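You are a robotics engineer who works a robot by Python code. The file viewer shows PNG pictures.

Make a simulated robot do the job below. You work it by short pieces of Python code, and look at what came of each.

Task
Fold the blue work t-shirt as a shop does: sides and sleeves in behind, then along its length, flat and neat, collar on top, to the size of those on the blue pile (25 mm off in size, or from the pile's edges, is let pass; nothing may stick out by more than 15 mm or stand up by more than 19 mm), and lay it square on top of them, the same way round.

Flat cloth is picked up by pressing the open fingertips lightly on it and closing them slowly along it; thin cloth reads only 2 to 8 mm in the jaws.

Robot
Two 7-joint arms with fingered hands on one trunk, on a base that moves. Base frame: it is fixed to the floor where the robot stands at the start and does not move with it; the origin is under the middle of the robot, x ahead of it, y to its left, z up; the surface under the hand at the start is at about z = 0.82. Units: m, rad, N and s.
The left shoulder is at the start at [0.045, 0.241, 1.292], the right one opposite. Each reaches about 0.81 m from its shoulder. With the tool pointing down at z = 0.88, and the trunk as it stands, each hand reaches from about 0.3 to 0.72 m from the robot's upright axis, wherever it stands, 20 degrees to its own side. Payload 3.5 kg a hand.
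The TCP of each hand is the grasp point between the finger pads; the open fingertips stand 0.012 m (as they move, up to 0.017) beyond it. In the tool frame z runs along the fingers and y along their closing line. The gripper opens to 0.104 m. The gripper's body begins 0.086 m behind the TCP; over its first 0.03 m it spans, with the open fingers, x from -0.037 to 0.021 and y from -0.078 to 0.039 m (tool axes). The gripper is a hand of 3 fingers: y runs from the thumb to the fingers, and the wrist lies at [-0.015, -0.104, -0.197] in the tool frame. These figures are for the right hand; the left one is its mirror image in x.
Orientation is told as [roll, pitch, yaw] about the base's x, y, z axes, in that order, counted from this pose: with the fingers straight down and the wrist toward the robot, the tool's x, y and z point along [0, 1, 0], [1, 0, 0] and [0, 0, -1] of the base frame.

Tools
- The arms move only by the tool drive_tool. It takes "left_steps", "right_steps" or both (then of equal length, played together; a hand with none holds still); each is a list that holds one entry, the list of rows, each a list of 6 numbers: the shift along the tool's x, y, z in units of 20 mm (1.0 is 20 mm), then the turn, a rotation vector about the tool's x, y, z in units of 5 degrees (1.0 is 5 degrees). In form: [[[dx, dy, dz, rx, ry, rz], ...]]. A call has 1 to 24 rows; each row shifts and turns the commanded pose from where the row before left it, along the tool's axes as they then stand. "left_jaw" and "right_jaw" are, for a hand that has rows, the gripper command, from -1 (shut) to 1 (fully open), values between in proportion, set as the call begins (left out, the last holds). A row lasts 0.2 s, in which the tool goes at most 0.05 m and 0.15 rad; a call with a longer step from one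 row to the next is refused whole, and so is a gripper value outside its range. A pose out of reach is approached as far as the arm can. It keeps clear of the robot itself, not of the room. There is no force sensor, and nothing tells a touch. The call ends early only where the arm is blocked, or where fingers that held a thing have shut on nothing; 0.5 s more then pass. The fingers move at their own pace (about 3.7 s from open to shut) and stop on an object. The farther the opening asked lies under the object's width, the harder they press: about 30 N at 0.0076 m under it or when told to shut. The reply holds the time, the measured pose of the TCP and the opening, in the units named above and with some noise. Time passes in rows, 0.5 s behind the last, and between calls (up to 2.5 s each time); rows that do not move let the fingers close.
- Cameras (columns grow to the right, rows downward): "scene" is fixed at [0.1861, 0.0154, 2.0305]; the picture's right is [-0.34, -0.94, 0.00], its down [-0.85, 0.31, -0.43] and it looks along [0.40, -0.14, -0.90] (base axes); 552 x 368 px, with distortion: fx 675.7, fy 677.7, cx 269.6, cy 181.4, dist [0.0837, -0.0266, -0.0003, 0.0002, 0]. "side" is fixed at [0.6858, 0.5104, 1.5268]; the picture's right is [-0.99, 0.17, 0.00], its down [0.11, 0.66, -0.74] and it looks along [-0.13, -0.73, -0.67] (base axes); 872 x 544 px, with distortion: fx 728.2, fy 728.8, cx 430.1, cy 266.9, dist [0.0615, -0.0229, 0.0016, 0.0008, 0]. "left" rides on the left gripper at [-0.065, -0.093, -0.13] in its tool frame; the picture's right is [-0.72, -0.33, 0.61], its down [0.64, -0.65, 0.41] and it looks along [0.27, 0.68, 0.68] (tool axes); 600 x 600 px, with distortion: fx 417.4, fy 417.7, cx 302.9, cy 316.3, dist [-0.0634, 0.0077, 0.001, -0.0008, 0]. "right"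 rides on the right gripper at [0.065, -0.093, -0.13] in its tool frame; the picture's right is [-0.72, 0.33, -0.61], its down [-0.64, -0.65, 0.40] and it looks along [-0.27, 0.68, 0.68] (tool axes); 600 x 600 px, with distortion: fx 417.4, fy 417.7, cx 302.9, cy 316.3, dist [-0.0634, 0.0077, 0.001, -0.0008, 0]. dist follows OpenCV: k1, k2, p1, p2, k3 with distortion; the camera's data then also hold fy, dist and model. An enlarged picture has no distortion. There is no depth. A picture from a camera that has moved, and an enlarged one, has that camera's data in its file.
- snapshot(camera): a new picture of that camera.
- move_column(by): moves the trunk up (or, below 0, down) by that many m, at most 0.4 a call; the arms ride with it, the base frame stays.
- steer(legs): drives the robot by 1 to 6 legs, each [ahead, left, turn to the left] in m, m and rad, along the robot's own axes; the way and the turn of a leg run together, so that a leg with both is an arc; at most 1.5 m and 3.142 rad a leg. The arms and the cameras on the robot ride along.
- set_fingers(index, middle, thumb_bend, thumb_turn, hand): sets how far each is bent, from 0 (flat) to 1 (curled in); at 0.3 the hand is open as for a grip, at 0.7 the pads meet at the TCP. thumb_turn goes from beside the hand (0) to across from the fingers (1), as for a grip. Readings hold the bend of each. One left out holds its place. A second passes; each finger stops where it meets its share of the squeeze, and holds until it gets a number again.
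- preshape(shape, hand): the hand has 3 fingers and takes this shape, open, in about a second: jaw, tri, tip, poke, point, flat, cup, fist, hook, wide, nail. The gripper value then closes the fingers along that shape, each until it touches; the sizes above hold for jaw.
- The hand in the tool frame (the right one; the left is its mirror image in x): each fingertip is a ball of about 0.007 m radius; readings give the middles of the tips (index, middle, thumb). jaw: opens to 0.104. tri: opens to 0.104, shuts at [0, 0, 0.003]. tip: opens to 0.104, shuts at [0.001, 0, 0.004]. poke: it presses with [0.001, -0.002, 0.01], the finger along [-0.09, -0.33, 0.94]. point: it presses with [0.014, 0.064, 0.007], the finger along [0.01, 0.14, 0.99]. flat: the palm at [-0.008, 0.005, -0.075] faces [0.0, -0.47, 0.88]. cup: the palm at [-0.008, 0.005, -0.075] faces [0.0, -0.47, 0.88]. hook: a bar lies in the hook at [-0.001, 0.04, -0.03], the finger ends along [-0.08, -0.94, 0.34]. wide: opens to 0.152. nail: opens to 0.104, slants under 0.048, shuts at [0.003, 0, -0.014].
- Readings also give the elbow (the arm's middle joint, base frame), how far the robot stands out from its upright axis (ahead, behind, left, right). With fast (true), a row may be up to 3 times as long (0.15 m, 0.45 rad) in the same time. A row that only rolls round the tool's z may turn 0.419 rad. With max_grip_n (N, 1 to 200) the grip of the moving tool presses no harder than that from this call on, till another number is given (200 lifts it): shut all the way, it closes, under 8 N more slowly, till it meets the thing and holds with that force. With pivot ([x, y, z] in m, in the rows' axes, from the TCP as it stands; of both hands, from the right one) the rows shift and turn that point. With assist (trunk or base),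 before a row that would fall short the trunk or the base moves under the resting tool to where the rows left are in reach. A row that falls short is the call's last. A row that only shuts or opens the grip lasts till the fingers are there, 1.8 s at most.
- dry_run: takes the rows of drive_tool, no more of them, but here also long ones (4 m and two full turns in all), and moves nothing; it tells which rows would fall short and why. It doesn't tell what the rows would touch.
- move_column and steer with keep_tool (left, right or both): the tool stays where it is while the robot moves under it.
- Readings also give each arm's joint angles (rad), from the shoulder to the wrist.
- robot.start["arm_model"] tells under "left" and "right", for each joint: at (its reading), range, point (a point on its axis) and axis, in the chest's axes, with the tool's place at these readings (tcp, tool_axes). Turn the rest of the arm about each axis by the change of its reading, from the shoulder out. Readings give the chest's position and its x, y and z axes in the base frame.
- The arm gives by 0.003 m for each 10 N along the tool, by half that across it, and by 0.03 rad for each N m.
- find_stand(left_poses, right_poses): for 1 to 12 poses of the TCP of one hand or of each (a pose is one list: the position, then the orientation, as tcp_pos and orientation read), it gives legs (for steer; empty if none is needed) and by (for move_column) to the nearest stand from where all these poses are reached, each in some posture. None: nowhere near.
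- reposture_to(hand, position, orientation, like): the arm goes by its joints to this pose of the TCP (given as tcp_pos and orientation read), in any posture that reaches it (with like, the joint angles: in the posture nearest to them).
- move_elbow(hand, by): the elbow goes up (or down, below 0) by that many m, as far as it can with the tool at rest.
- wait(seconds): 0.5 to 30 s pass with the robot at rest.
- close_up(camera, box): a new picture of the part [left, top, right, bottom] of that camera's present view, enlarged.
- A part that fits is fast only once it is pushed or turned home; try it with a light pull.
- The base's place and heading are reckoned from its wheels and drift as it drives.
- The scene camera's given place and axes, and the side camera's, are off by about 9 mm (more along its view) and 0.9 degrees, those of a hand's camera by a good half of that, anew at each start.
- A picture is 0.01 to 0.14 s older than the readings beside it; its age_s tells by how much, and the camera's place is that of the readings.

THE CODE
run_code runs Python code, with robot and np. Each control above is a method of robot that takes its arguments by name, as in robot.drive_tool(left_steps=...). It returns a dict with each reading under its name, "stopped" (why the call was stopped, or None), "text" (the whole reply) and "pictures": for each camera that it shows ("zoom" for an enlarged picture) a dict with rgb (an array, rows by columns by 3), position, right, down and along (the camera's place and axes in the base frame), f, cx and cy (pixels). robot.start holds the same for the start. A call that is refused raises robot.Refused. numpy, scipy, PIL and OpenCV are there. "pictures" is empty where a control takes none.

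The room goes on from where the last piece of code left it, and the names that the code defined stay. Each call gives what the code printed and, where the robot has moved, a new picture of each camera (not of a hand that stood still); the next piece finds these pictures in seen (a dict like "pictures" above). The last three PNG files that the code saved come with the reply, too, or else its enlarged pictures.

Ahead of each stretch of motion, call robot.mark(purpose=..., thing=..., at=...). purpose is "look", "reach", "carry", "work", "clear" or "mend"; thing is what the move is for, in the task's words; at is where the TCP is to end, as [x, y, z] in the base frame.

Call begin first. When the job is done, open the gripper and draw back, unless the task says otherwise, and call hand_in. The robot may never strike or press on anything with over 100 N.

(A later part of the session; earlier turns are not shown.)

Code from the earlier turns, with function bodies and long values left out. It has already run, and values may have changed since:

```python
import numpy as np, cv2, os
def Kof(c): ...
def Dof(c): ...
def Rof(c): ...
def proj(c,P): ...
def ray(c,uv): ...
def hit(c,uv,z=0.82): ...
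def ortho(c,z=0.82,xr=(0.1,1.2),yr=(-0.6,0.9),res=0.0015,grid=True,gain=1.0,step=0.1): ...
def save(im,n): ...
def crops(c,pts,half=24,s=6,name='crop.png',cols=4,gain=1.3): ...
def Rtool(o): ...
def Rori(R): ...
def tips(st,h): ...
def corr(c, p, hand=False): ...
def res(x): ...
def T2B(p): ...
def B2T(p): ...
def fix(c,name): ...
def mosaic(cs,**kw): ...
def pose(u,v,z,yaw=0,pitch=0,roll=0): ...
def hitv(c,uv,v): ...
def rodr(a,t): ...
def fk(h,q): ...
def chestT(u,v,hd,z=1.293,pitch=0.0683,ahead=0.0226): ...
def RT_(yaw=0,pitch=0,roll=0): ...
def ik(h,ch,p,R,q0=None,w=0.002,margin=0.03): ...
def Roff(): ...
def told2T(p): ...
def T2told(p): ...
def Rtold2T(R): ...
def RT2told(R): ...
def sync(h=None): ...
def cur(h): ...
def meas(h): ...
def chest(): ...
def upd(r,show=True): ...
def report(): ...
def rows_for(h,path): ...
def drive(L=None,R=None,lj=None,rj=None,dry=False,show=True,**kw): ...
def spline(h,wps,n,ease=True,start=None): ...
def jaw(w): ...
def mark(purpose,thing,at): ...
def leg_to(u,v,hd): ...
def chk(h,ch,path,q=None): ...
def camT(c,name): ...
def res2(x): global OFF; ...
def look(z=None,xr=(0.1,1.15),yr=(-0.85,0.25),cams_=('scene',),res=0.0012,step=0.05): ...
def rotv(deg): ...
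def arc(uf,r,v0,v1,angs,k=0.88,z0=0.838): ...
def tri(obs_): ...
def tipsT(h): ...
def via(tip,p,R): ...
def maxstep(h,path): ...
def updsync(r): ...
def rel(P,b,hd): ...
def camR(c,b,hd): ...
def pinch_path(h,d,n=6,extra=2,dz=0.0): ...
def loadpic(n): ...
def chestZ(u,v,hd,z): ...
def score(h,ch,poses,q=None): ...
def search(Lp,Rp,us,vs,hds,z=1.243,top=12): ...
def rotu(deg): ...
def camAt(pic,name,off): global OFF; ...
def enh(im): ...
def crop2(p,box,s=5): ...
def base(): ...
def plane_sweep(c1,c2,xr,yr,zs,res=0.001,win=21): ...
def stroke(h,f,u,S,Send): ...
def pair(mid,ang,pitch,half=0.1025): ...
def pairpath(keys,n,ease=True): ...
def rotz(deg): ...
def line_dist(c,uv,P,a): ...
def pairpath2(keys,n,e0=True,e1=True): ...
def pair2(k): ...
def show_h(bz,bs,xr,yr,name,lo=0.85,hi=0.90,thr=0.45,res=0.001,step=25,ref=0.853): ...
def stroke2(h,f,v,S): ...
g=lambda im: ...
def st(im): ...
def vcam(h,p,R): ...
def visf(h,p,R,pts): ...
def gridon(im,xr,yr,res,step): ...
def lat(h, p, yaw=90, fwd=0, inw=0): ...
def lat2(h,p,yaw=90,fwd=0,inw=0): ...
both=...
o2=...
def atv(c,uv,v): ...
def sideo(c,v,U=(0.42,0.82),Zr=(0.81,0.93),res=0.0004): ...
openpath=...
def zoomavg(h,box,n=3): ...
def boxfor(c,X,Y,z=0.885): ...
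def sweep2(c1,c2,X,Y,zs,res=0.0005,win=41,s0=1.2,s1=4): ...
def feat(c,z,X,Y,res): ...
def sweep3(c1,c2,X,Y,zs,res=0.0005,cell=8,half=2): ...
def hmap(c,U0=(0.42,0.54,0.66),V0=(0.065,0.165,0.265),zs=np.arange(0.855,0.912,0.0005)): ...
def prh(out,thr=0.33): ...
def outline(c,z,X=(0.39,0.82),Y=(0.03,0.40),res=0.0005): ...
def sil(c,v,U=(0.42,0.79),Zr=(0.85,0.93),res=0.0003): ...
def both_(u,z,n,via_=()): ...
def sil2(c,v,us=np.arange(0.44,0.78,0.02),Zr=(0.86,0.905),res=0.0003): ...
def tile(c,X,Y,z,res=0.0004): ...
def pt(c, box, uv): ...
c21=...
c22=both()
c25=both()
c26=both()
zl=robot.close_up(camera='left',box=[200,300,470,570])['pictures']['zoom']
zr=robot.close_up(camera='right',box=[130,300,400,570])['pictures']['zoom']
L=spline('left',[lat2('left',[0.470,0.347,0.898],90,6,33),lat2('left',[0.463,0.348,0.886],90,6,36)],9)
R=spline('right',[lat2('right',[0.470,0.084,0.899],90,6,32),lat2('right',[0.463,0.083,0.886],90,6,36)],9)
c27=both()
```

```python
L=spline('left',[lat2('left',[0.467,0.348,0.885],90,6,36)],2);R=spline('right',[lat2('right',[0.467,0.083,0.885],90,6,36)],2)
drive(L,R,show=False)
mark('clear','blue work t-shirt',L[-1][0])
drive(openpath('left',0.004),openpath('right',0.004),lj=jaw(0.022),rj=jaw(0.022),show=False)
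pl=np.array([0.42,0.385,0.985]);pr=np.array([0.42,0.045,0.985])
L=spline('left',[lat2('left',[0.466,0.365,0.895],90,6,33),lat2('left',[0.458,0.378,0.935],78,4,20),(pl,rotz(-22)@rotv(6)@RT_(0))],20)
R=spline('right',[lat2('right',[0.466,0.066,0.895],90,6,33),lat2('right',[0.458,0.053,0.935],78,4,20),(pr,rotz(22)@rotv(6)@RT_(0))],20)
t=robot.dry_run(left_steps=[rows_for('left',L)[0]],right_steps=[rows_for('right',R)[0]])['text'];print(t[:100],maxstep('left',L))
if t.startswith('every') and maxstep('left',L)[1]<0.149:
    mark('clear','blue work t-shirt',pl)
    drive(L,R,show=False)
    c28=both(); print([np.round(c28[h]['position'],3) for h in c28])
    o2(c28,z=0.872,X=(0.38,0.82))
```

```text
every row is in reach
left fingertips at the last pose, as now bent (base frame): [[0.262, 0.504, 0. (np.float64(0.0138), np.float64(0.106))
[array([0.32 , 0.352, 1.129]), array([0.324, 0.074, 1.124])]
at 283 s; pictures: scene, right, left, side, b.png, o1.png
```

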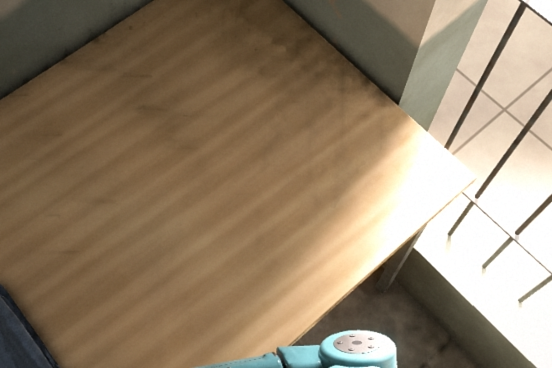

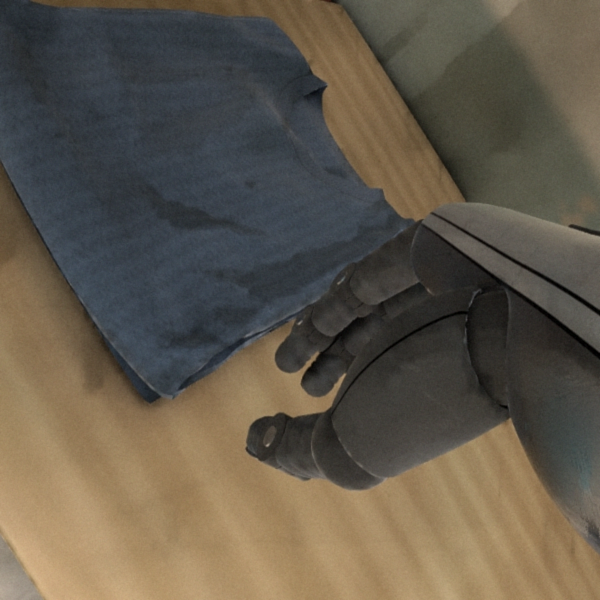

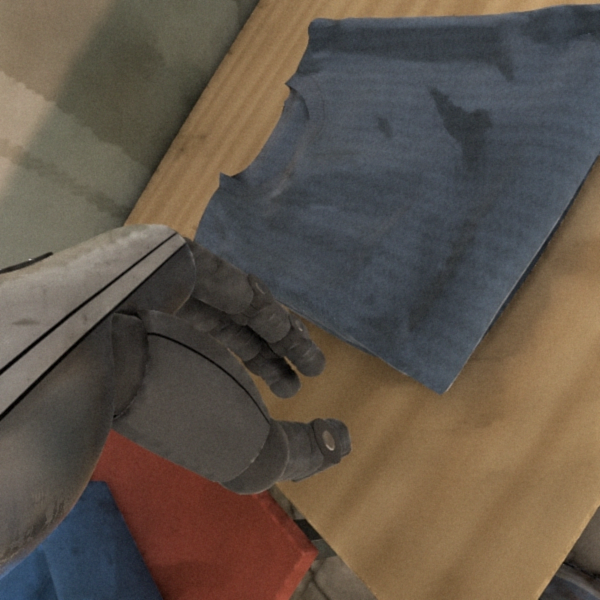

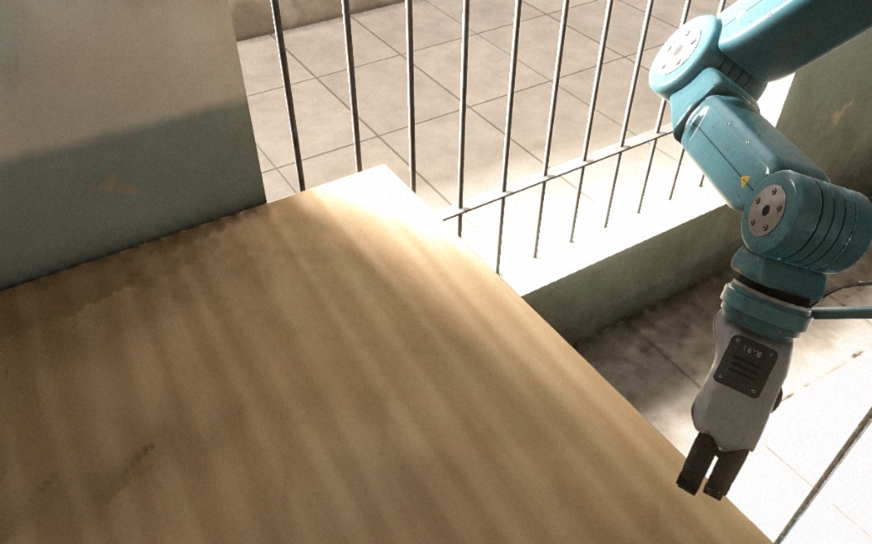

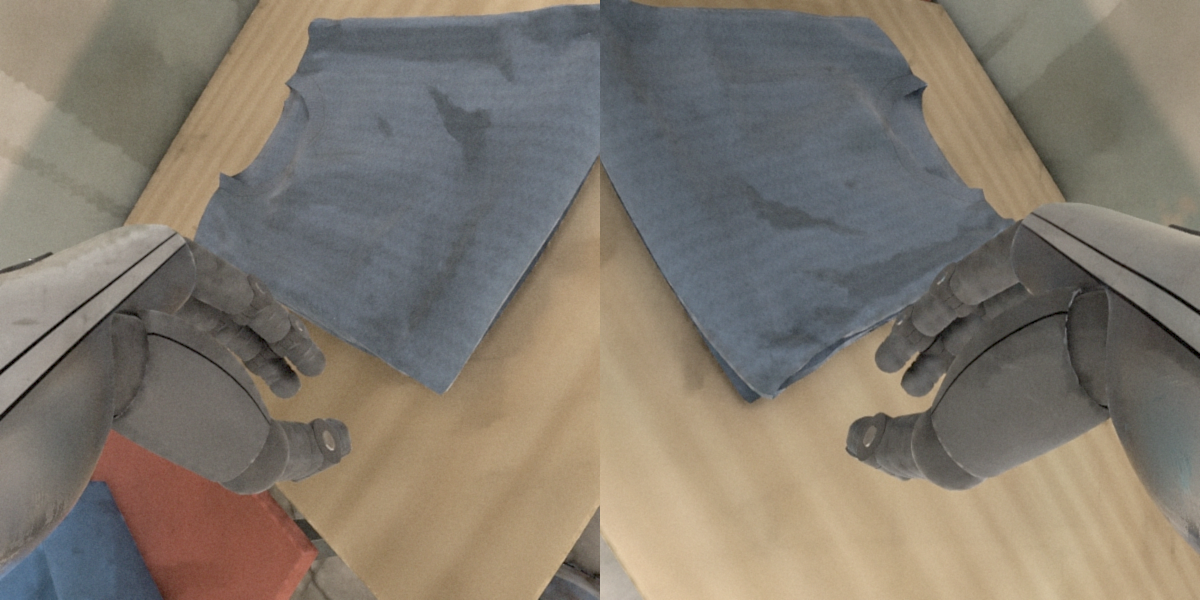

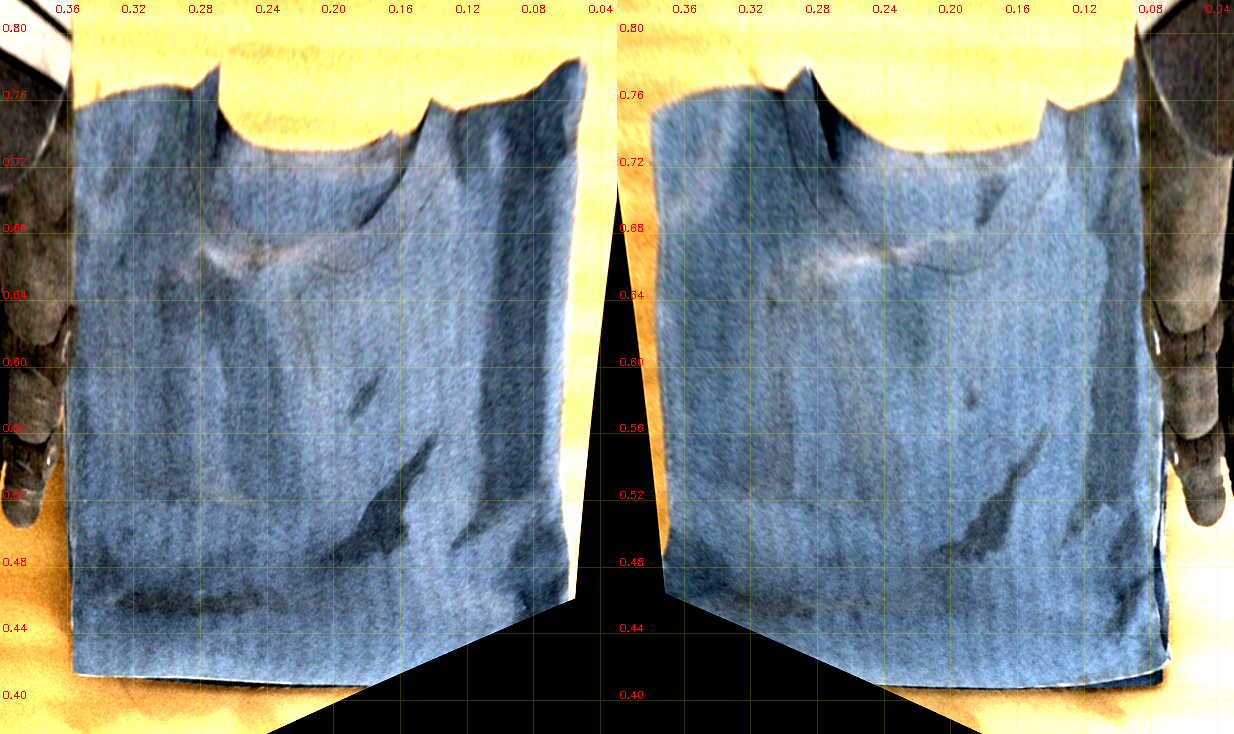

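```python
fa=zoomavg('left',[150,0,410,260]);fb=zoomavg('right',[190,0,450,260])
save(np.hstack([st(fa['rgb']),st(fb['rgb'])]),'z.png')
na=zoomavg('left',[200,0,600,400]);nb=zoomavg('right',[0,0,410,410])
save(np.vstack([sideo(nb,0.349,U=(0.41,0.80),Zr=(0.85,0.92),res=0.0003),sideo(na,0.085,U=(0.41,0.80),Zr=(0.85,0.92),res=0.0003)]),'o1.png')
H28=hmap(c28,U0=(0.41,0.53,0.65));prh(H28,0.3)
save(np.hstack([st(na['rgb']),st(nb['rgb'])]),'z2.png')
```

```text
360 350 340 330 320 310 300 290 280 270 260 250 240 230 220 210 200 190 180 170 160 150 140 130 120 110 100  90  80  70
0.76   .   .   .   .   .   .   .   .   .   .   .   .   .   .   .   .   .   .   .   .   .   .   .   .   .   .   .   .   .   .
0.74   .   .   .   .   .   .   .   .   .   .  11  10   .   .   .   .   .   .   .   .   .   .  19  21   .   .   .   .   .   .
0.72   .   .   .  37  37  37  33  26  21   .  12  13  13  13  13  13  14  13   .   .   .   .  20  21  26  29   .   .   .   .
0.70   .   .   .   .  35  33  27  22   .   .  13  11  11  11  12  12  12  13   .  21  21  21  22  23  25  27  30   .   .   .
0.68   .   .   .   .  32  27  23  20  18  16  16   .   .   .   .   .   .   .  18  20  21  22  22  22  23  25   .   .   .   .
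0.66   .   .   .   .  28  24  22  21   .   .   .   .   .   .   .   .  20  19  19  20  21  21  22  21  21  23   .   .   .   .
0.64   .   .   .   .  25  22  23  24   .   7   .   .  31  29  26  23  21  20  20  21  22  22  21  21  21  22   .   .   .   .
0.62   .   .   .   .  25  23  24  25  26  28  30  32  32  30  26  23  22  21  22  24  24  23  23  22  21  22   .   .   .   .
0.60   .   .   .   .   .  23  24  25  25  24  27  29  31  31  27  24  23  23  24  25  25  23  22  21  21  23   .   .   .   .
0.58   .   .   .   .   .  24  24  25  24  22  23  26  29  30  28  25  23  23  24  25  24  22  21  22  22   .   .   .   .   .
0.56   .   .   .   .   .  24  24  25  24  22  21  23  27  29  28  26  24  23  23  22  22  22  23  23  23   .   .   .   .   .
0.54   .   .   .   .   .   .  25  26  25  22  21  22  25  27  27  26  24  22  20  20  20  23  24  23  23   .   .   .   .   .
0.52   .   .   .   .   .   .   .  55  50   .   .   .   .   .  25  25  24  21  20   .  23  25  24  24  24   .   .   .   .   .
0.50   .   .   .   .   .   .  14  58  28   .   .   .  23   .  22   .  20  20   .  26  27  27  26  26   .   .   .   .   .   .
0.48   .   .   .   .   .   .   .   .  35   .  21   .   .   .  53   .  22   .   .  27  28  27  27  28   .   .   .   .   .   .
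0.46   .   .   .   .   .   .   .   .   .  13   .   .  51   .   .  54  55  13   .   .  28  28  27   .   .   .   .   .   .   .
0.44   .   .   .   .   .   .   .   .   .   .   .   .   .  11   .   .  28  28   .   .   .   .   .   .   .   .   .   .   .   .
0.42   .   .   .   .   .   .   .   .   .   .   .   .   .   .   .   .   .   .   .   .   .   .   .   .   .   .   .   .   .   .
at 283 s; pictures: z.png, o1.png, z2.png
```

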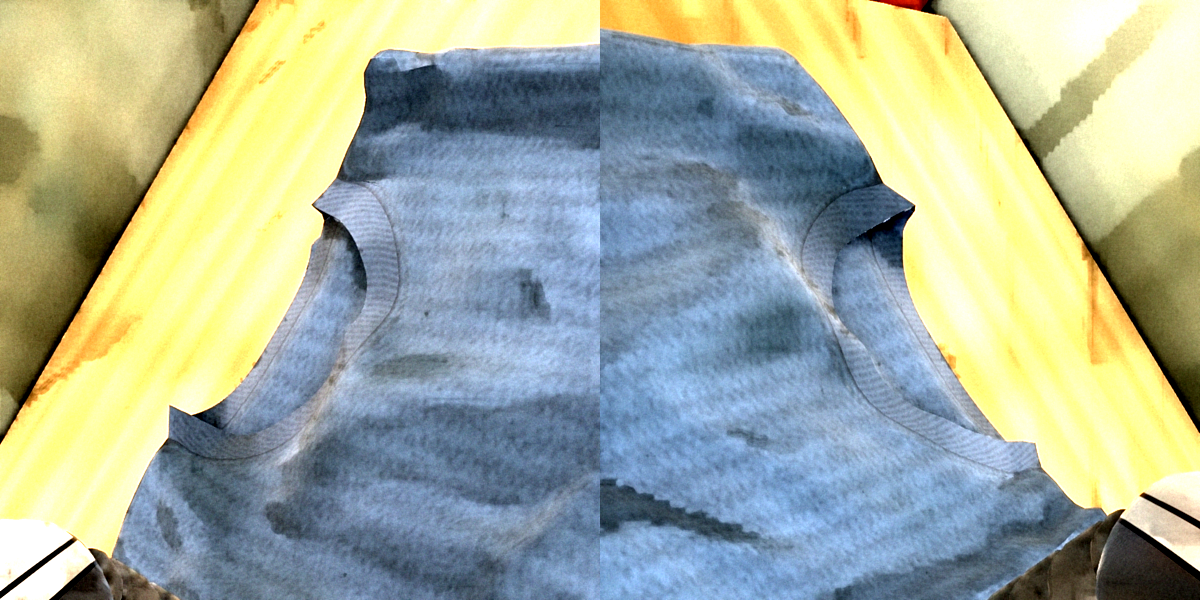

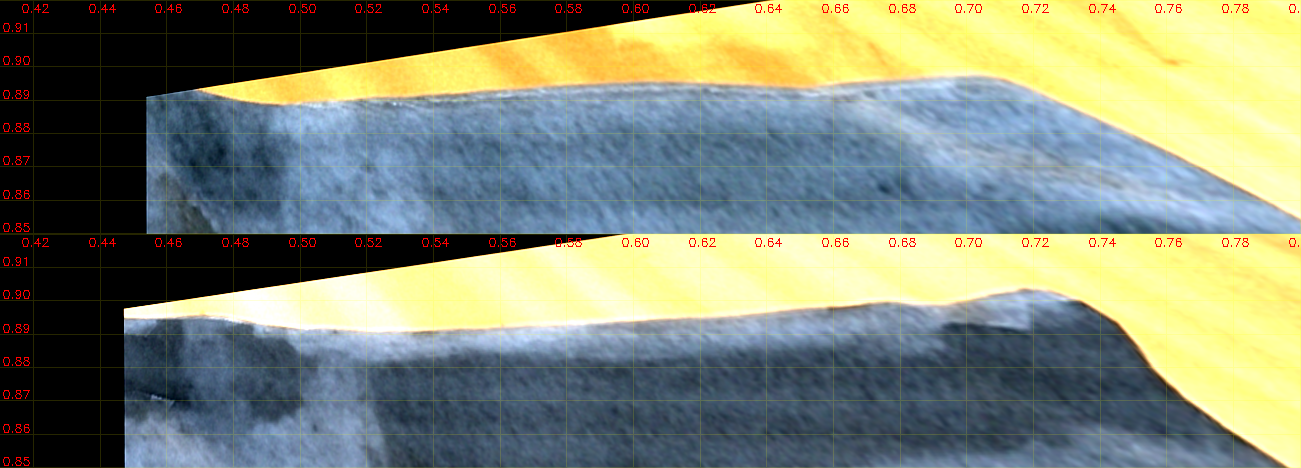

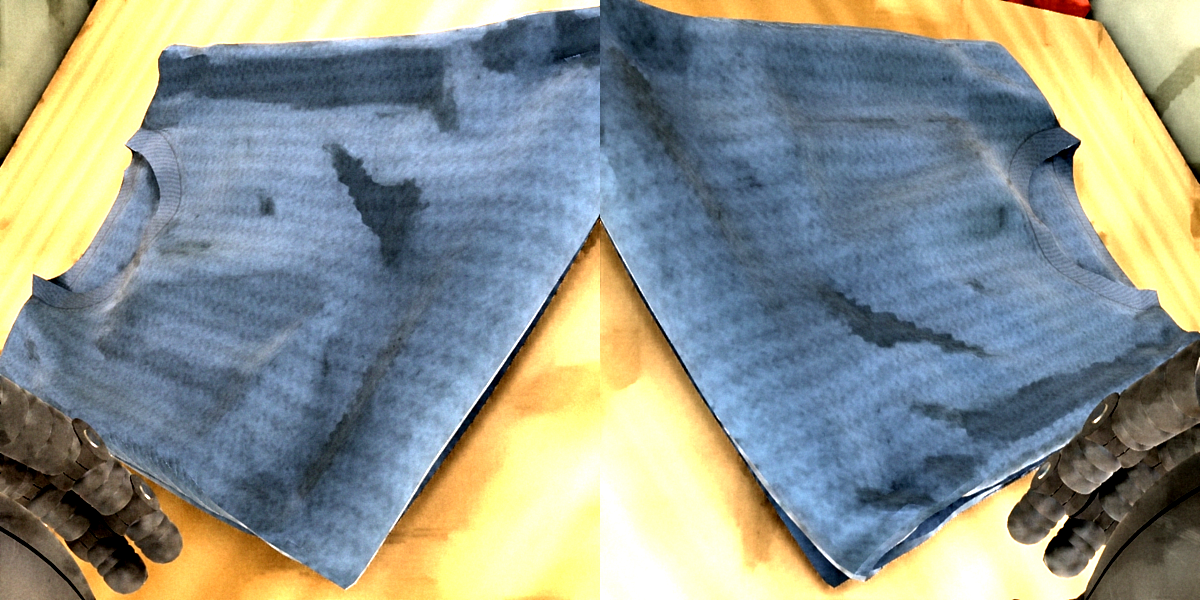

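```python
def pat(h,u,v,z,roll=12,yaw=2,pitch=0):
    s=1 if h=='right' else -1
    return (np.array([u,v,z]),rotu(s*roll)@rotz(s*yaw)@rotv(pitch)@RT_(0))
L=spline('left',[pat('left',0.60,0.335,0.95),pat('left',0.652,0.331,0.922),pat('left',0.656,0.334,0.902)],13)
R=spline('right',[pat('right',0.60,0.098,0.955),pat('right',0.655,0.104,0.927),pat('right',0.659,0.101,0.906)],13)
L+=spline('left',[pat('left',0.664,0.341,0.8785)],6,start=L[-1]);R+=spline('right',[pat('right',0.668,0.091,0.8785)],6,start=R[-1])
L+=[L[-1]];R+=[R[-1]]
t=robot.dry_run(left_steps=[rows_for('left',L)[0]],right_steps=[rows_for('right',R)[0]])['text'];print(t,maxstep('left',L))
if t.startswith('every') and maxstep('left',L)[0]<0.05:
    mark('work','blue work t-shirt, pat the side folds flat',R[-1][0])
    drive(L,R,lj=jaw(0.072),rj=jaw(0.072))
    print(np.round(tipsT('left'),4),np.round(tipsT('right'),4))
    c29=both()
```

```text
every row is in reach
left fingertips at the last pose, as now bent (base frame): [[0.507, 0.558, 0.877], [0.501, 0.574, 0.873], [0.47, 0.552, 0.876]]
right fingertips at the last pose, as now bent (base frame): [[0.598, 0.342, 0.878], [0.603, 0.327, 0.874], [0.565, 0.322, 0.877]] (np.float64(0.0279), np.float64(0.064))
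t 287.4 stopped None
left T [0.6643 0.3404 0.8805] rpy [-11.9  -0.6  -2.1] meas-cmd mm [ 0.3 -0.6  2. ] w 0.0703 elbow [0.318 0.5   1.168] bend [0.42, 0.43, 0.43, 0.99]
    tips [[-0.006, 0.0427, 0.0047], [0.011, 0.0428, 0.0034], [-0.0004, -0.0435, 0.0027]] q [0.607, 0.271, -0.806, 0.969, 0.443, -0.623, 0.592]
right T [0.6681 0.0919 0.8813] rpy [12.1 -0.6  1.8] meas-cmd mm [0.1 0.9 2.8] w 0.0703 elbow [ 0.322 -0.071  1.167] bend [0.43, 0.43, 0.43, 0.99]
    tips [[0.0062, 0.0428, 0.0036], [-0.0109, 0.0437, 0.004], [0.0004, -0.0439, 0.0025]] q [0.621, 0.166, -0.766, 0.899, 0.358, -0.632, 0.602]
base [0.109 0.2  ] -0.2 out [0.63, 0.24, 0.38, 0.35] chest [0.117 0.2   1.404] pitch 1.3
[[0.7067 0.3319 0.8776]
 [0.7075 0.3488 0.8753]
 [0.6208 0.341  0.8775]] [[0.7107 0.1    0.8795]
 [0.7122 0.0834 0.8755]
 [0.6242 0.0914 0.8785]]
at 288 s; pictures: scene, right, left, side, b.png
```

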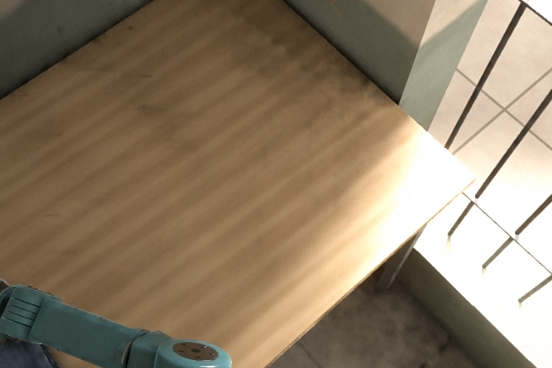

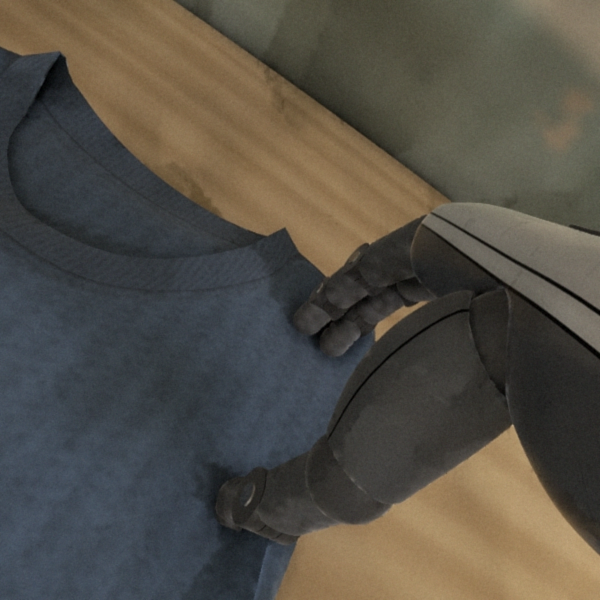

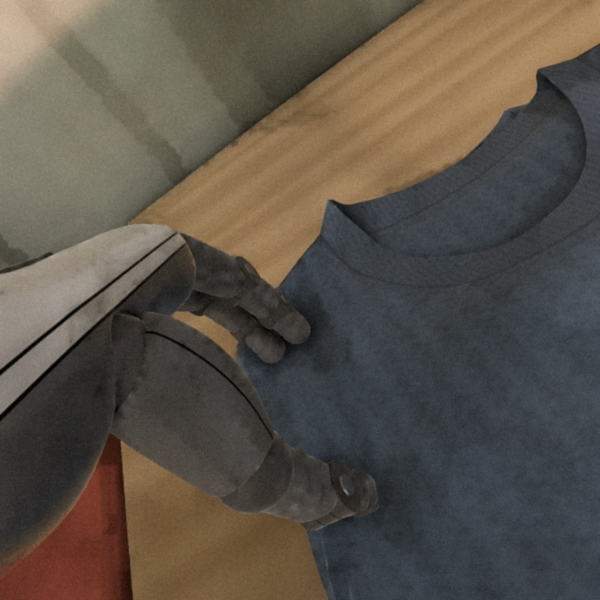

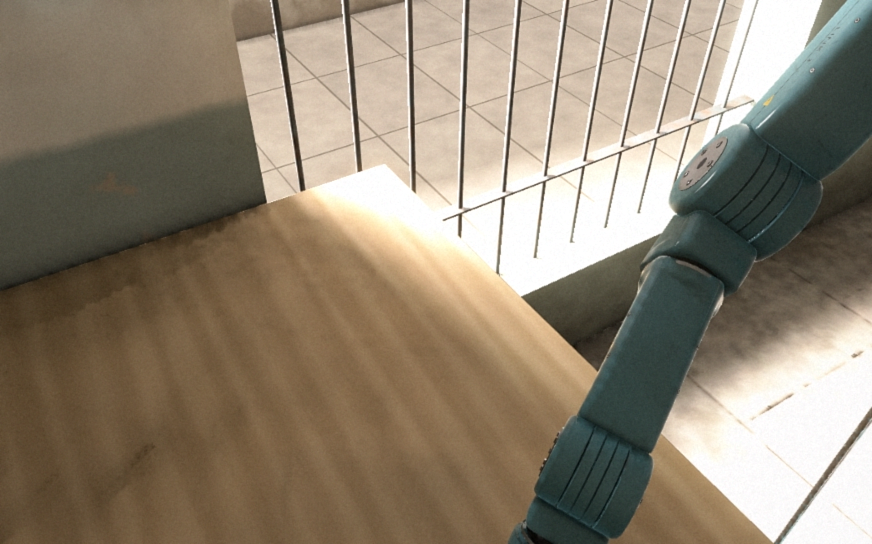

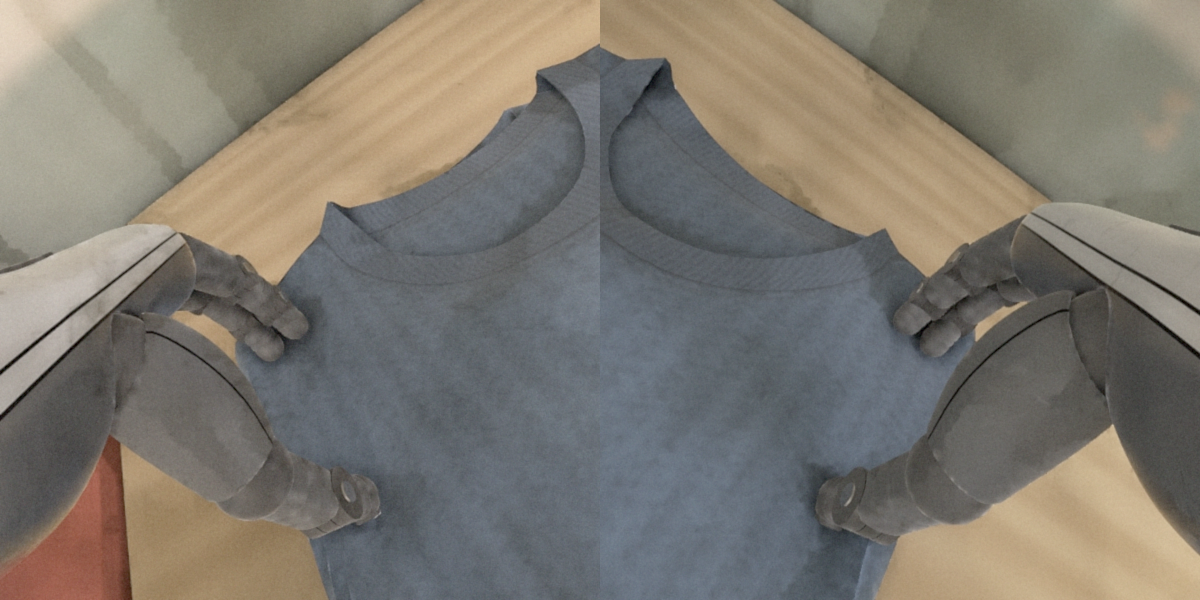

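```python
o2(c29,z=0.87,X=(0.55,0.80),Y=(0.03,0.40),step=0.02)
print('L tip',tri([(c29['left'],(330,200)),(c29['right'],(65,58))]),'R tip',tri([(c29['left'],(537,70)),(c29['right'],(286,228))]))
print([np.round(c29[h]['position'],3) for h in c29])
```

```text
L tip (array([0.76  , 0.2797, 0.8887]), [[0.2, 0.3], [0.2, -0.3]]) R tip (array([0.7686, 0.1356, 0.8728]), [[0.0, 0.0], [0.0, -0.0]])
[array([0.566, 0.306, 1.026]), array([0.573, 0.122, 1.019])]
at 288 s; pictures: o1.png
```

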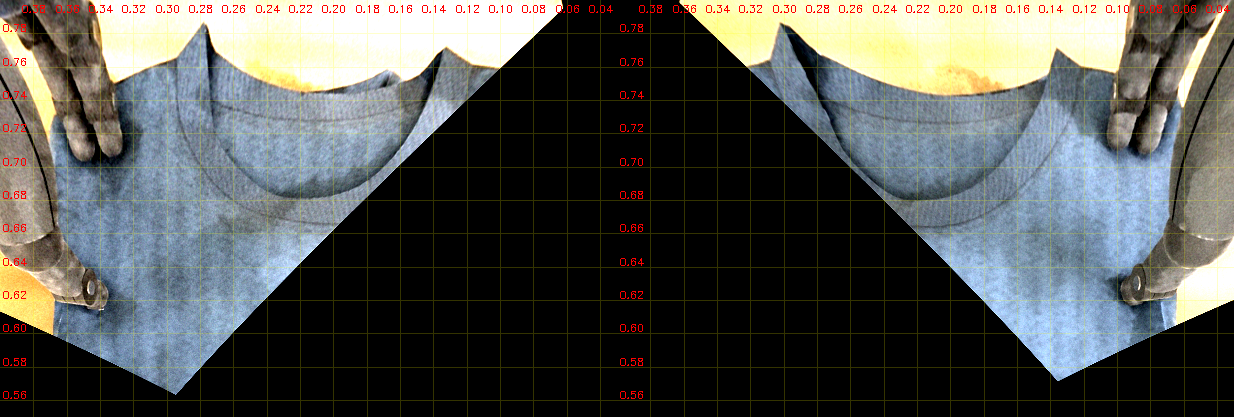

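```python
def seq(h,k):
    out=[];st_=None
    for wps,n in k:
        out+=spline(h,wps,n,start=st_); st_=out[-1]
    return out
L=seq('left',[([pat('left',0.663,0.340,0.905),pat('left',0.62,0.337,0.925),pat('left',0.51,0.335,0.922),pat('left',0.491,0.335,0.902)],14),([pat('left',0.496,0.338,0.8785)],5)])
R=seq('right',[([pat('right',0.667,0.092,0.908),pat('right',0.62,0.095,0.927),pat('right',0.51,0.096,0.922),pat('right',0.491,0.096,0.902)],14),([pat('right',0.496,0.093,0.8785)],5)])
L+=[L[-1]];R+=[R[-1]]
t=robot.dry_run(left_steps=[rows_for('left',L)[0]],right_steps=[rows_for('right',R)[0]])['text'];print(t[:60],maxstep('left',L))
if t.startswith('every'):
    mark('work','blue work t-shirt, pat the side folds flat',R[-1][0])
    drive(L,R,show=False)
    pl=np.array([0.37,0.41,1.0]);pr=np.array([0.37,0.02,1.0])
    L=spline('left',[pat('left',0.496,0.338,0.91),(pl,rotz(-22)@RT_(0))],12);R=spline('right',[pat('right',0.496,0.093,0.91),(pr,rotz(22)@RT_(0))],12)
    mark('clear','blue work t-shirt',pl)
    drive(L,R)
    c30=both(); o2(c30,z=0.872,X=(0.38,0.82))
    na=zoomavg('left',[200,0,600,400]);nb=zoomavg('right',[0,0,410,410])
    save(np.vstack([sideo(nb,0.352,U=(0.40,0.80),Zr=(0.85,0.92),res=0.0003),sideo(na,0.08,U=(0.40,0.80),Zr=(0.85,0.92),res=0.0003)]),'o2.png')
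```

```text
every row is in reach
left fingertips at the last pose, as n (np.float64(0.0222), np.float64(0.0))
t 296.8 stopped None
left T [0.3697 0.4095 1.0003] rpy [ -0.4  -0.1 -22.1] meas-cmd mm [-0.3 -0.5  0.3] w 0.071 elbow [0.14  0.701 1.25 ] bend [0.43, 0.42, 0.42, 0.99]
    tips [[-0.006, 0.0415, 0.0049], [0.011, 0.0432, 0.0039], [-0.0004, -0.0435, 0.0027]] q [-0.113, 1.105, -0.749, 2.452, 0.112, -1.002, 0.881]
right T [0.3702 0.0205 1.0009] rpy [ 0.2  0.  21.9] meas-cmd mm [0.2 0.5 0.9] w 0.071 elbow [ 0.136 -0.274  1.21 ] bend [0.43, 0.42, 0.43, 0.99]
    tips [[0.0062, 0.0428, 0.0036], [-0.0111, 0.0423, 0.0037], [0.0004, -0.0439, 0.0025]] q [-0.079, 0.948, -0.773, 2.454, 0.091, -1.133, 0.796]
base [0.109 0.2  ] -0.2 out [0.34, 0.24, 0.57, 0.55] chest [0.118 0.2   1.404] pitch 1.3
at 297 s; pictures: scene, right, left, side, b.png, o1.png, o2.png
```

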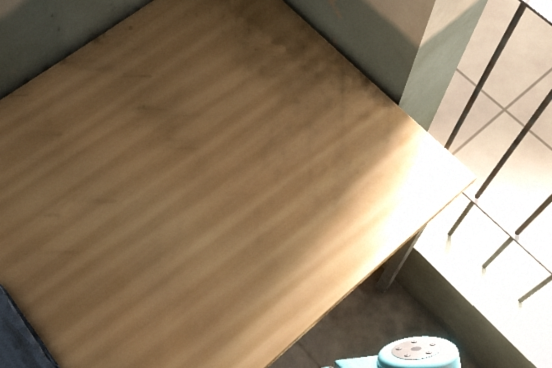

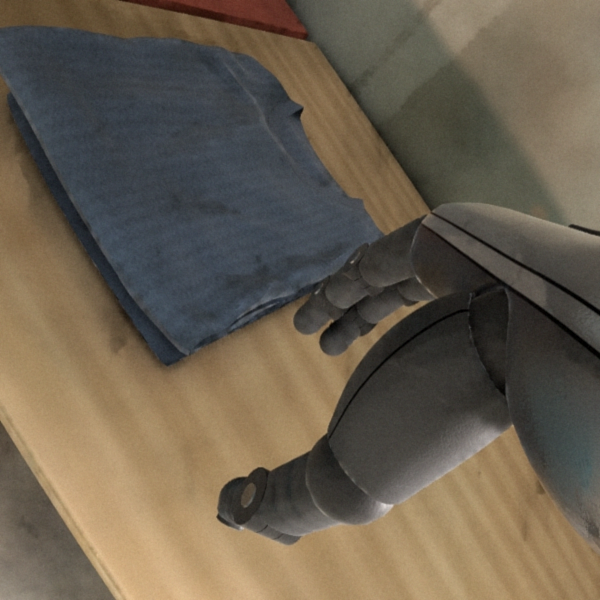

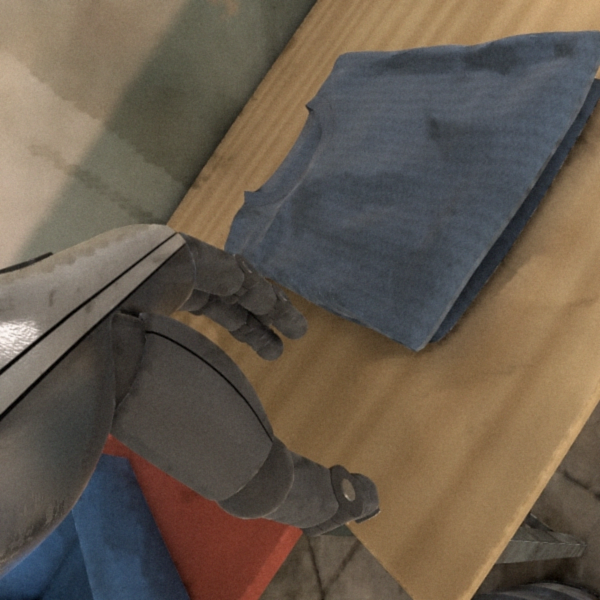

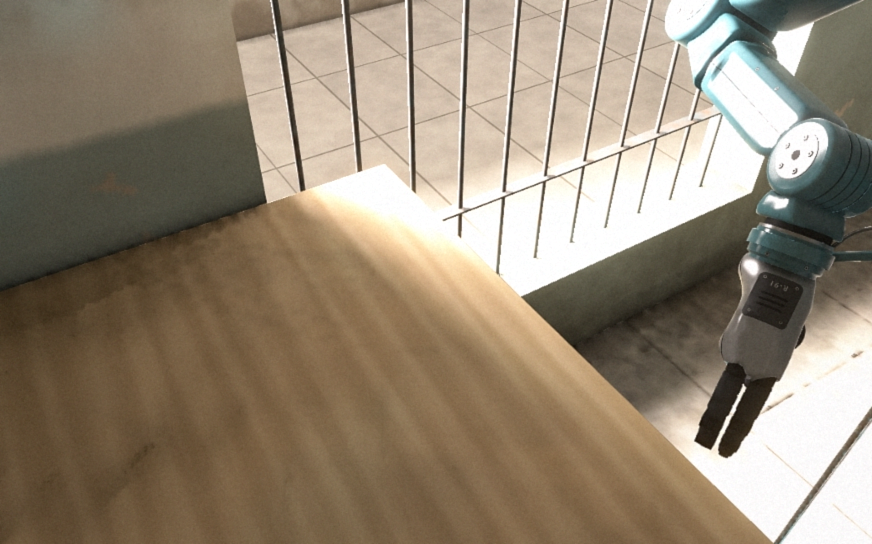

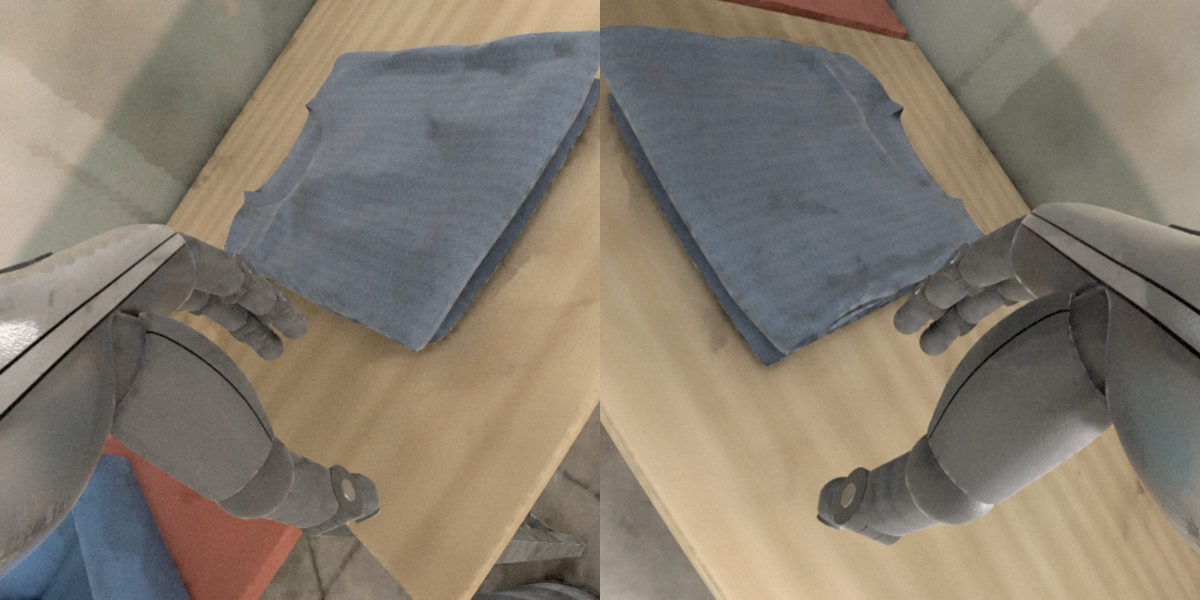

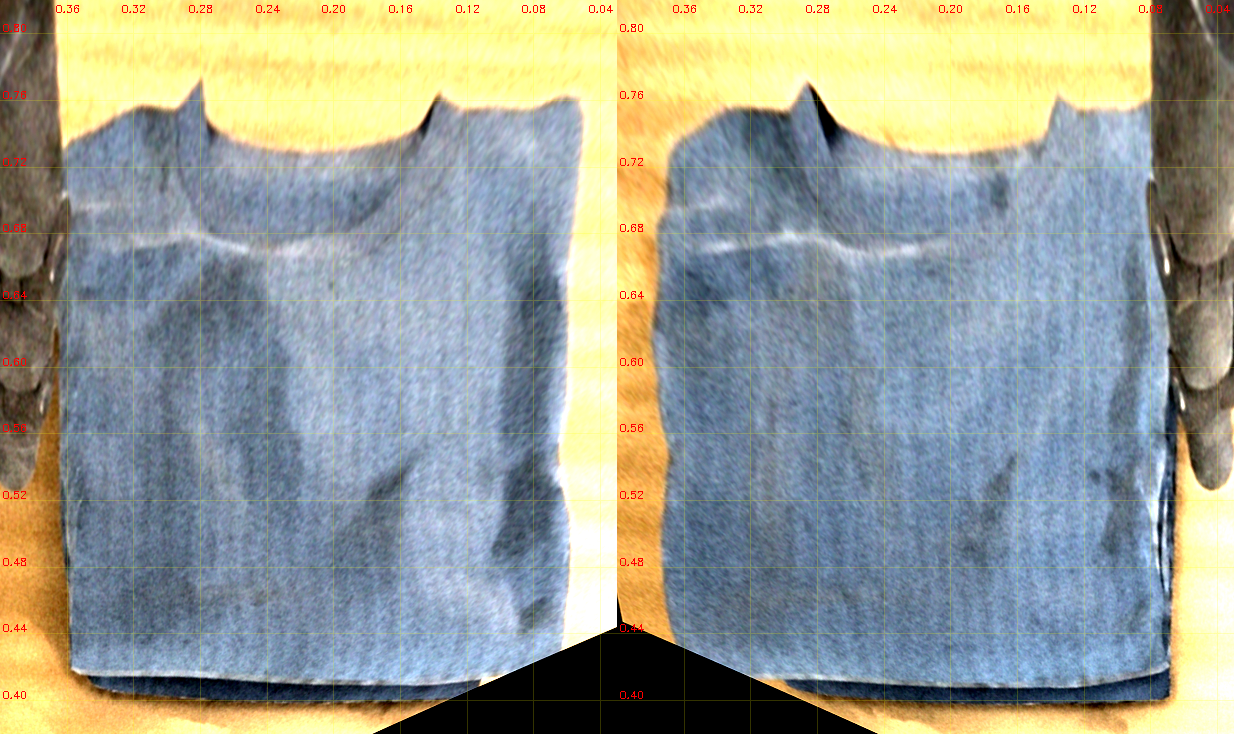

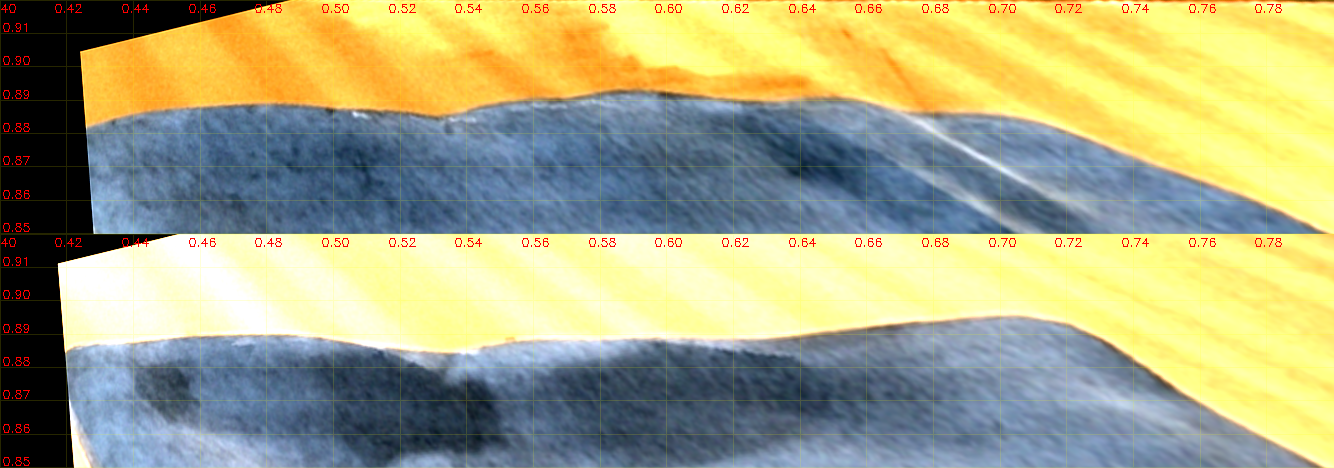

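```python
print([np.round(c30[h]['position'],3) for h in c30])
ea=zoomavg('left',[205,170,445,410]);eb=zoomavg('right',[150,170,390,410])
def strip(c,Y,z): 
    X=(0.40,0.78); im=gridon(st(ortho(c,z=z,xr=X,yr=Y,res=0.0004,grid=False)),X,Y,0.0004,0.02); return im
save(np.hstack([strip(ea,(0.30,0.40),0.875),strip(eb,(0.03,0.13),0.875),strip(nb,(0.30,0.40),0.885),strip(na,(0.03,0.13),0.885)]),'o1.png')
H30=hmap(c30,U0=(0.41,0.53,0.65));prh(H30,0.3)
fa=zoomavg('left',[180,35,400,255]);fb=zoomavg('right',[200,40,420,260])
save(np.hstack([st(fa['rgb']),st(fb['rgb'])]),'z.png')
X=(0.39,0.47);Y=(0.04,0.39)
save(np.vstack([gridon(st(ortho(c,z=0.864,xr=X,yr=Y,res=0.0003,grid=False)),X,Y,0.0003,0.01) for c in (na,nb)]),'o2.png')
```

```text
[array([0.256, 0.384, 1.136]), array([0.262, 0.043, 1.13 ])]
     360 350 340 330 320 310 300 290 280 270 260 250 240 230 220 210 200 190 180 170 160 150 140 130 120 110 100  90  80  70
0.76   .   .   .   .   .   .   .   .   .   .   .   .   .   .   .   .   .   .   .   .   .   .   .   .   .   .   .   .   .   .
0.74   .   .   .   .   .   .   .  19   .   .   9   .   .   .   .   .   .   .   .   .   .   .   .   .   .   .   .   .   .   .
0.72   .   .  25  25  25  23   .  16  15  11  12  13  13  13  13  13  14  14   .   .   .   .  21   .  24  26  27  28   .   .
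0.70   .  23  23  23  24  22  20  17  14  14  14  13  12  11  11  11  12   .   .  19  20  21  22  23  24  26  28  29   .   .
0.68   .   .   .  28  25  23  21   .   .   .   .   .   .  31   .   .  20  18  18  20  21  22  23  22  22  23  25  28   .   .
0.66   .  31  30  28  26  27   .  26  26   .   .   .   .   .   .   .   .  20  19  20  21  22  22  22  21  22  23  26   .   .
0.64   .   .  29  26  25  24  24  24  26   .  31  32  31  30  27  25  22  21  21  21  22  22  22  22  22  22  22  25   .   .
0.62   .  29  25  23  22  22  23  25  26  28  30  32  32  30  27  25  23  23  23  24  24  23  23  22  21  21  22   .   .   .
0.60   .   .   .  24  22  22  23  24  25  26  27  30  31  30  28  25  24  24  25  26  25  24  22  21  21  22  23  26  30   .
0.58   .   .  31  27  24  23  23  24  24  23  23  26  29  30  28  25  24  23  24  25  24  22  22  22  22  21  23  27  31   .
0.56   .   .   .  26  24  23  25   .  23  21  21  23  27  28  27  26  24  23  22  22  23  23  23  23  22  22  23  28  30   .
0.54   .   .   .  25  24  24  25  27  22  22  20  20  24  27  28  26  24  22  49  21  22  24  23  22  22  22  22  25   .   .
0.52   .   .   .   .  21  24  26  28  28  58   .  20  21  25  15  26   .   .   .   .  23  24  23  23  22  22   .   .   .   .
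0.50   .   .   .  28  25   .  25  27  27  25  22   .  51  49  13  12  31   .   .   .   .   .  26  25  25  24  24  31   .   .
0.48   .   .   .   .   .   .   .   .  36  24   .  30   .   .   .  22  23   .  26  28  28  28  27  25  22  14  27   .   .   .
0.46   .   .   .   .   .   .  10  50   .   .   .  56  55   .   .   .   .  52  27  28   8  28  35   .   .   .   .   .   .   .
0.44   .   .   .   .   .   .   .   .   .   .  38   .  36   .   .  56   .  26  27  17   7   .  20   9   .   .   .   .   .   .
0.42   .   .   .   .   .   .   .   .   .   .  36  35  34   .   .  42  57  23  23   .   .   .   .   .   .   .   .   .   .   .
at 297 s; pictures: o1.png, z.png, o2.png
```

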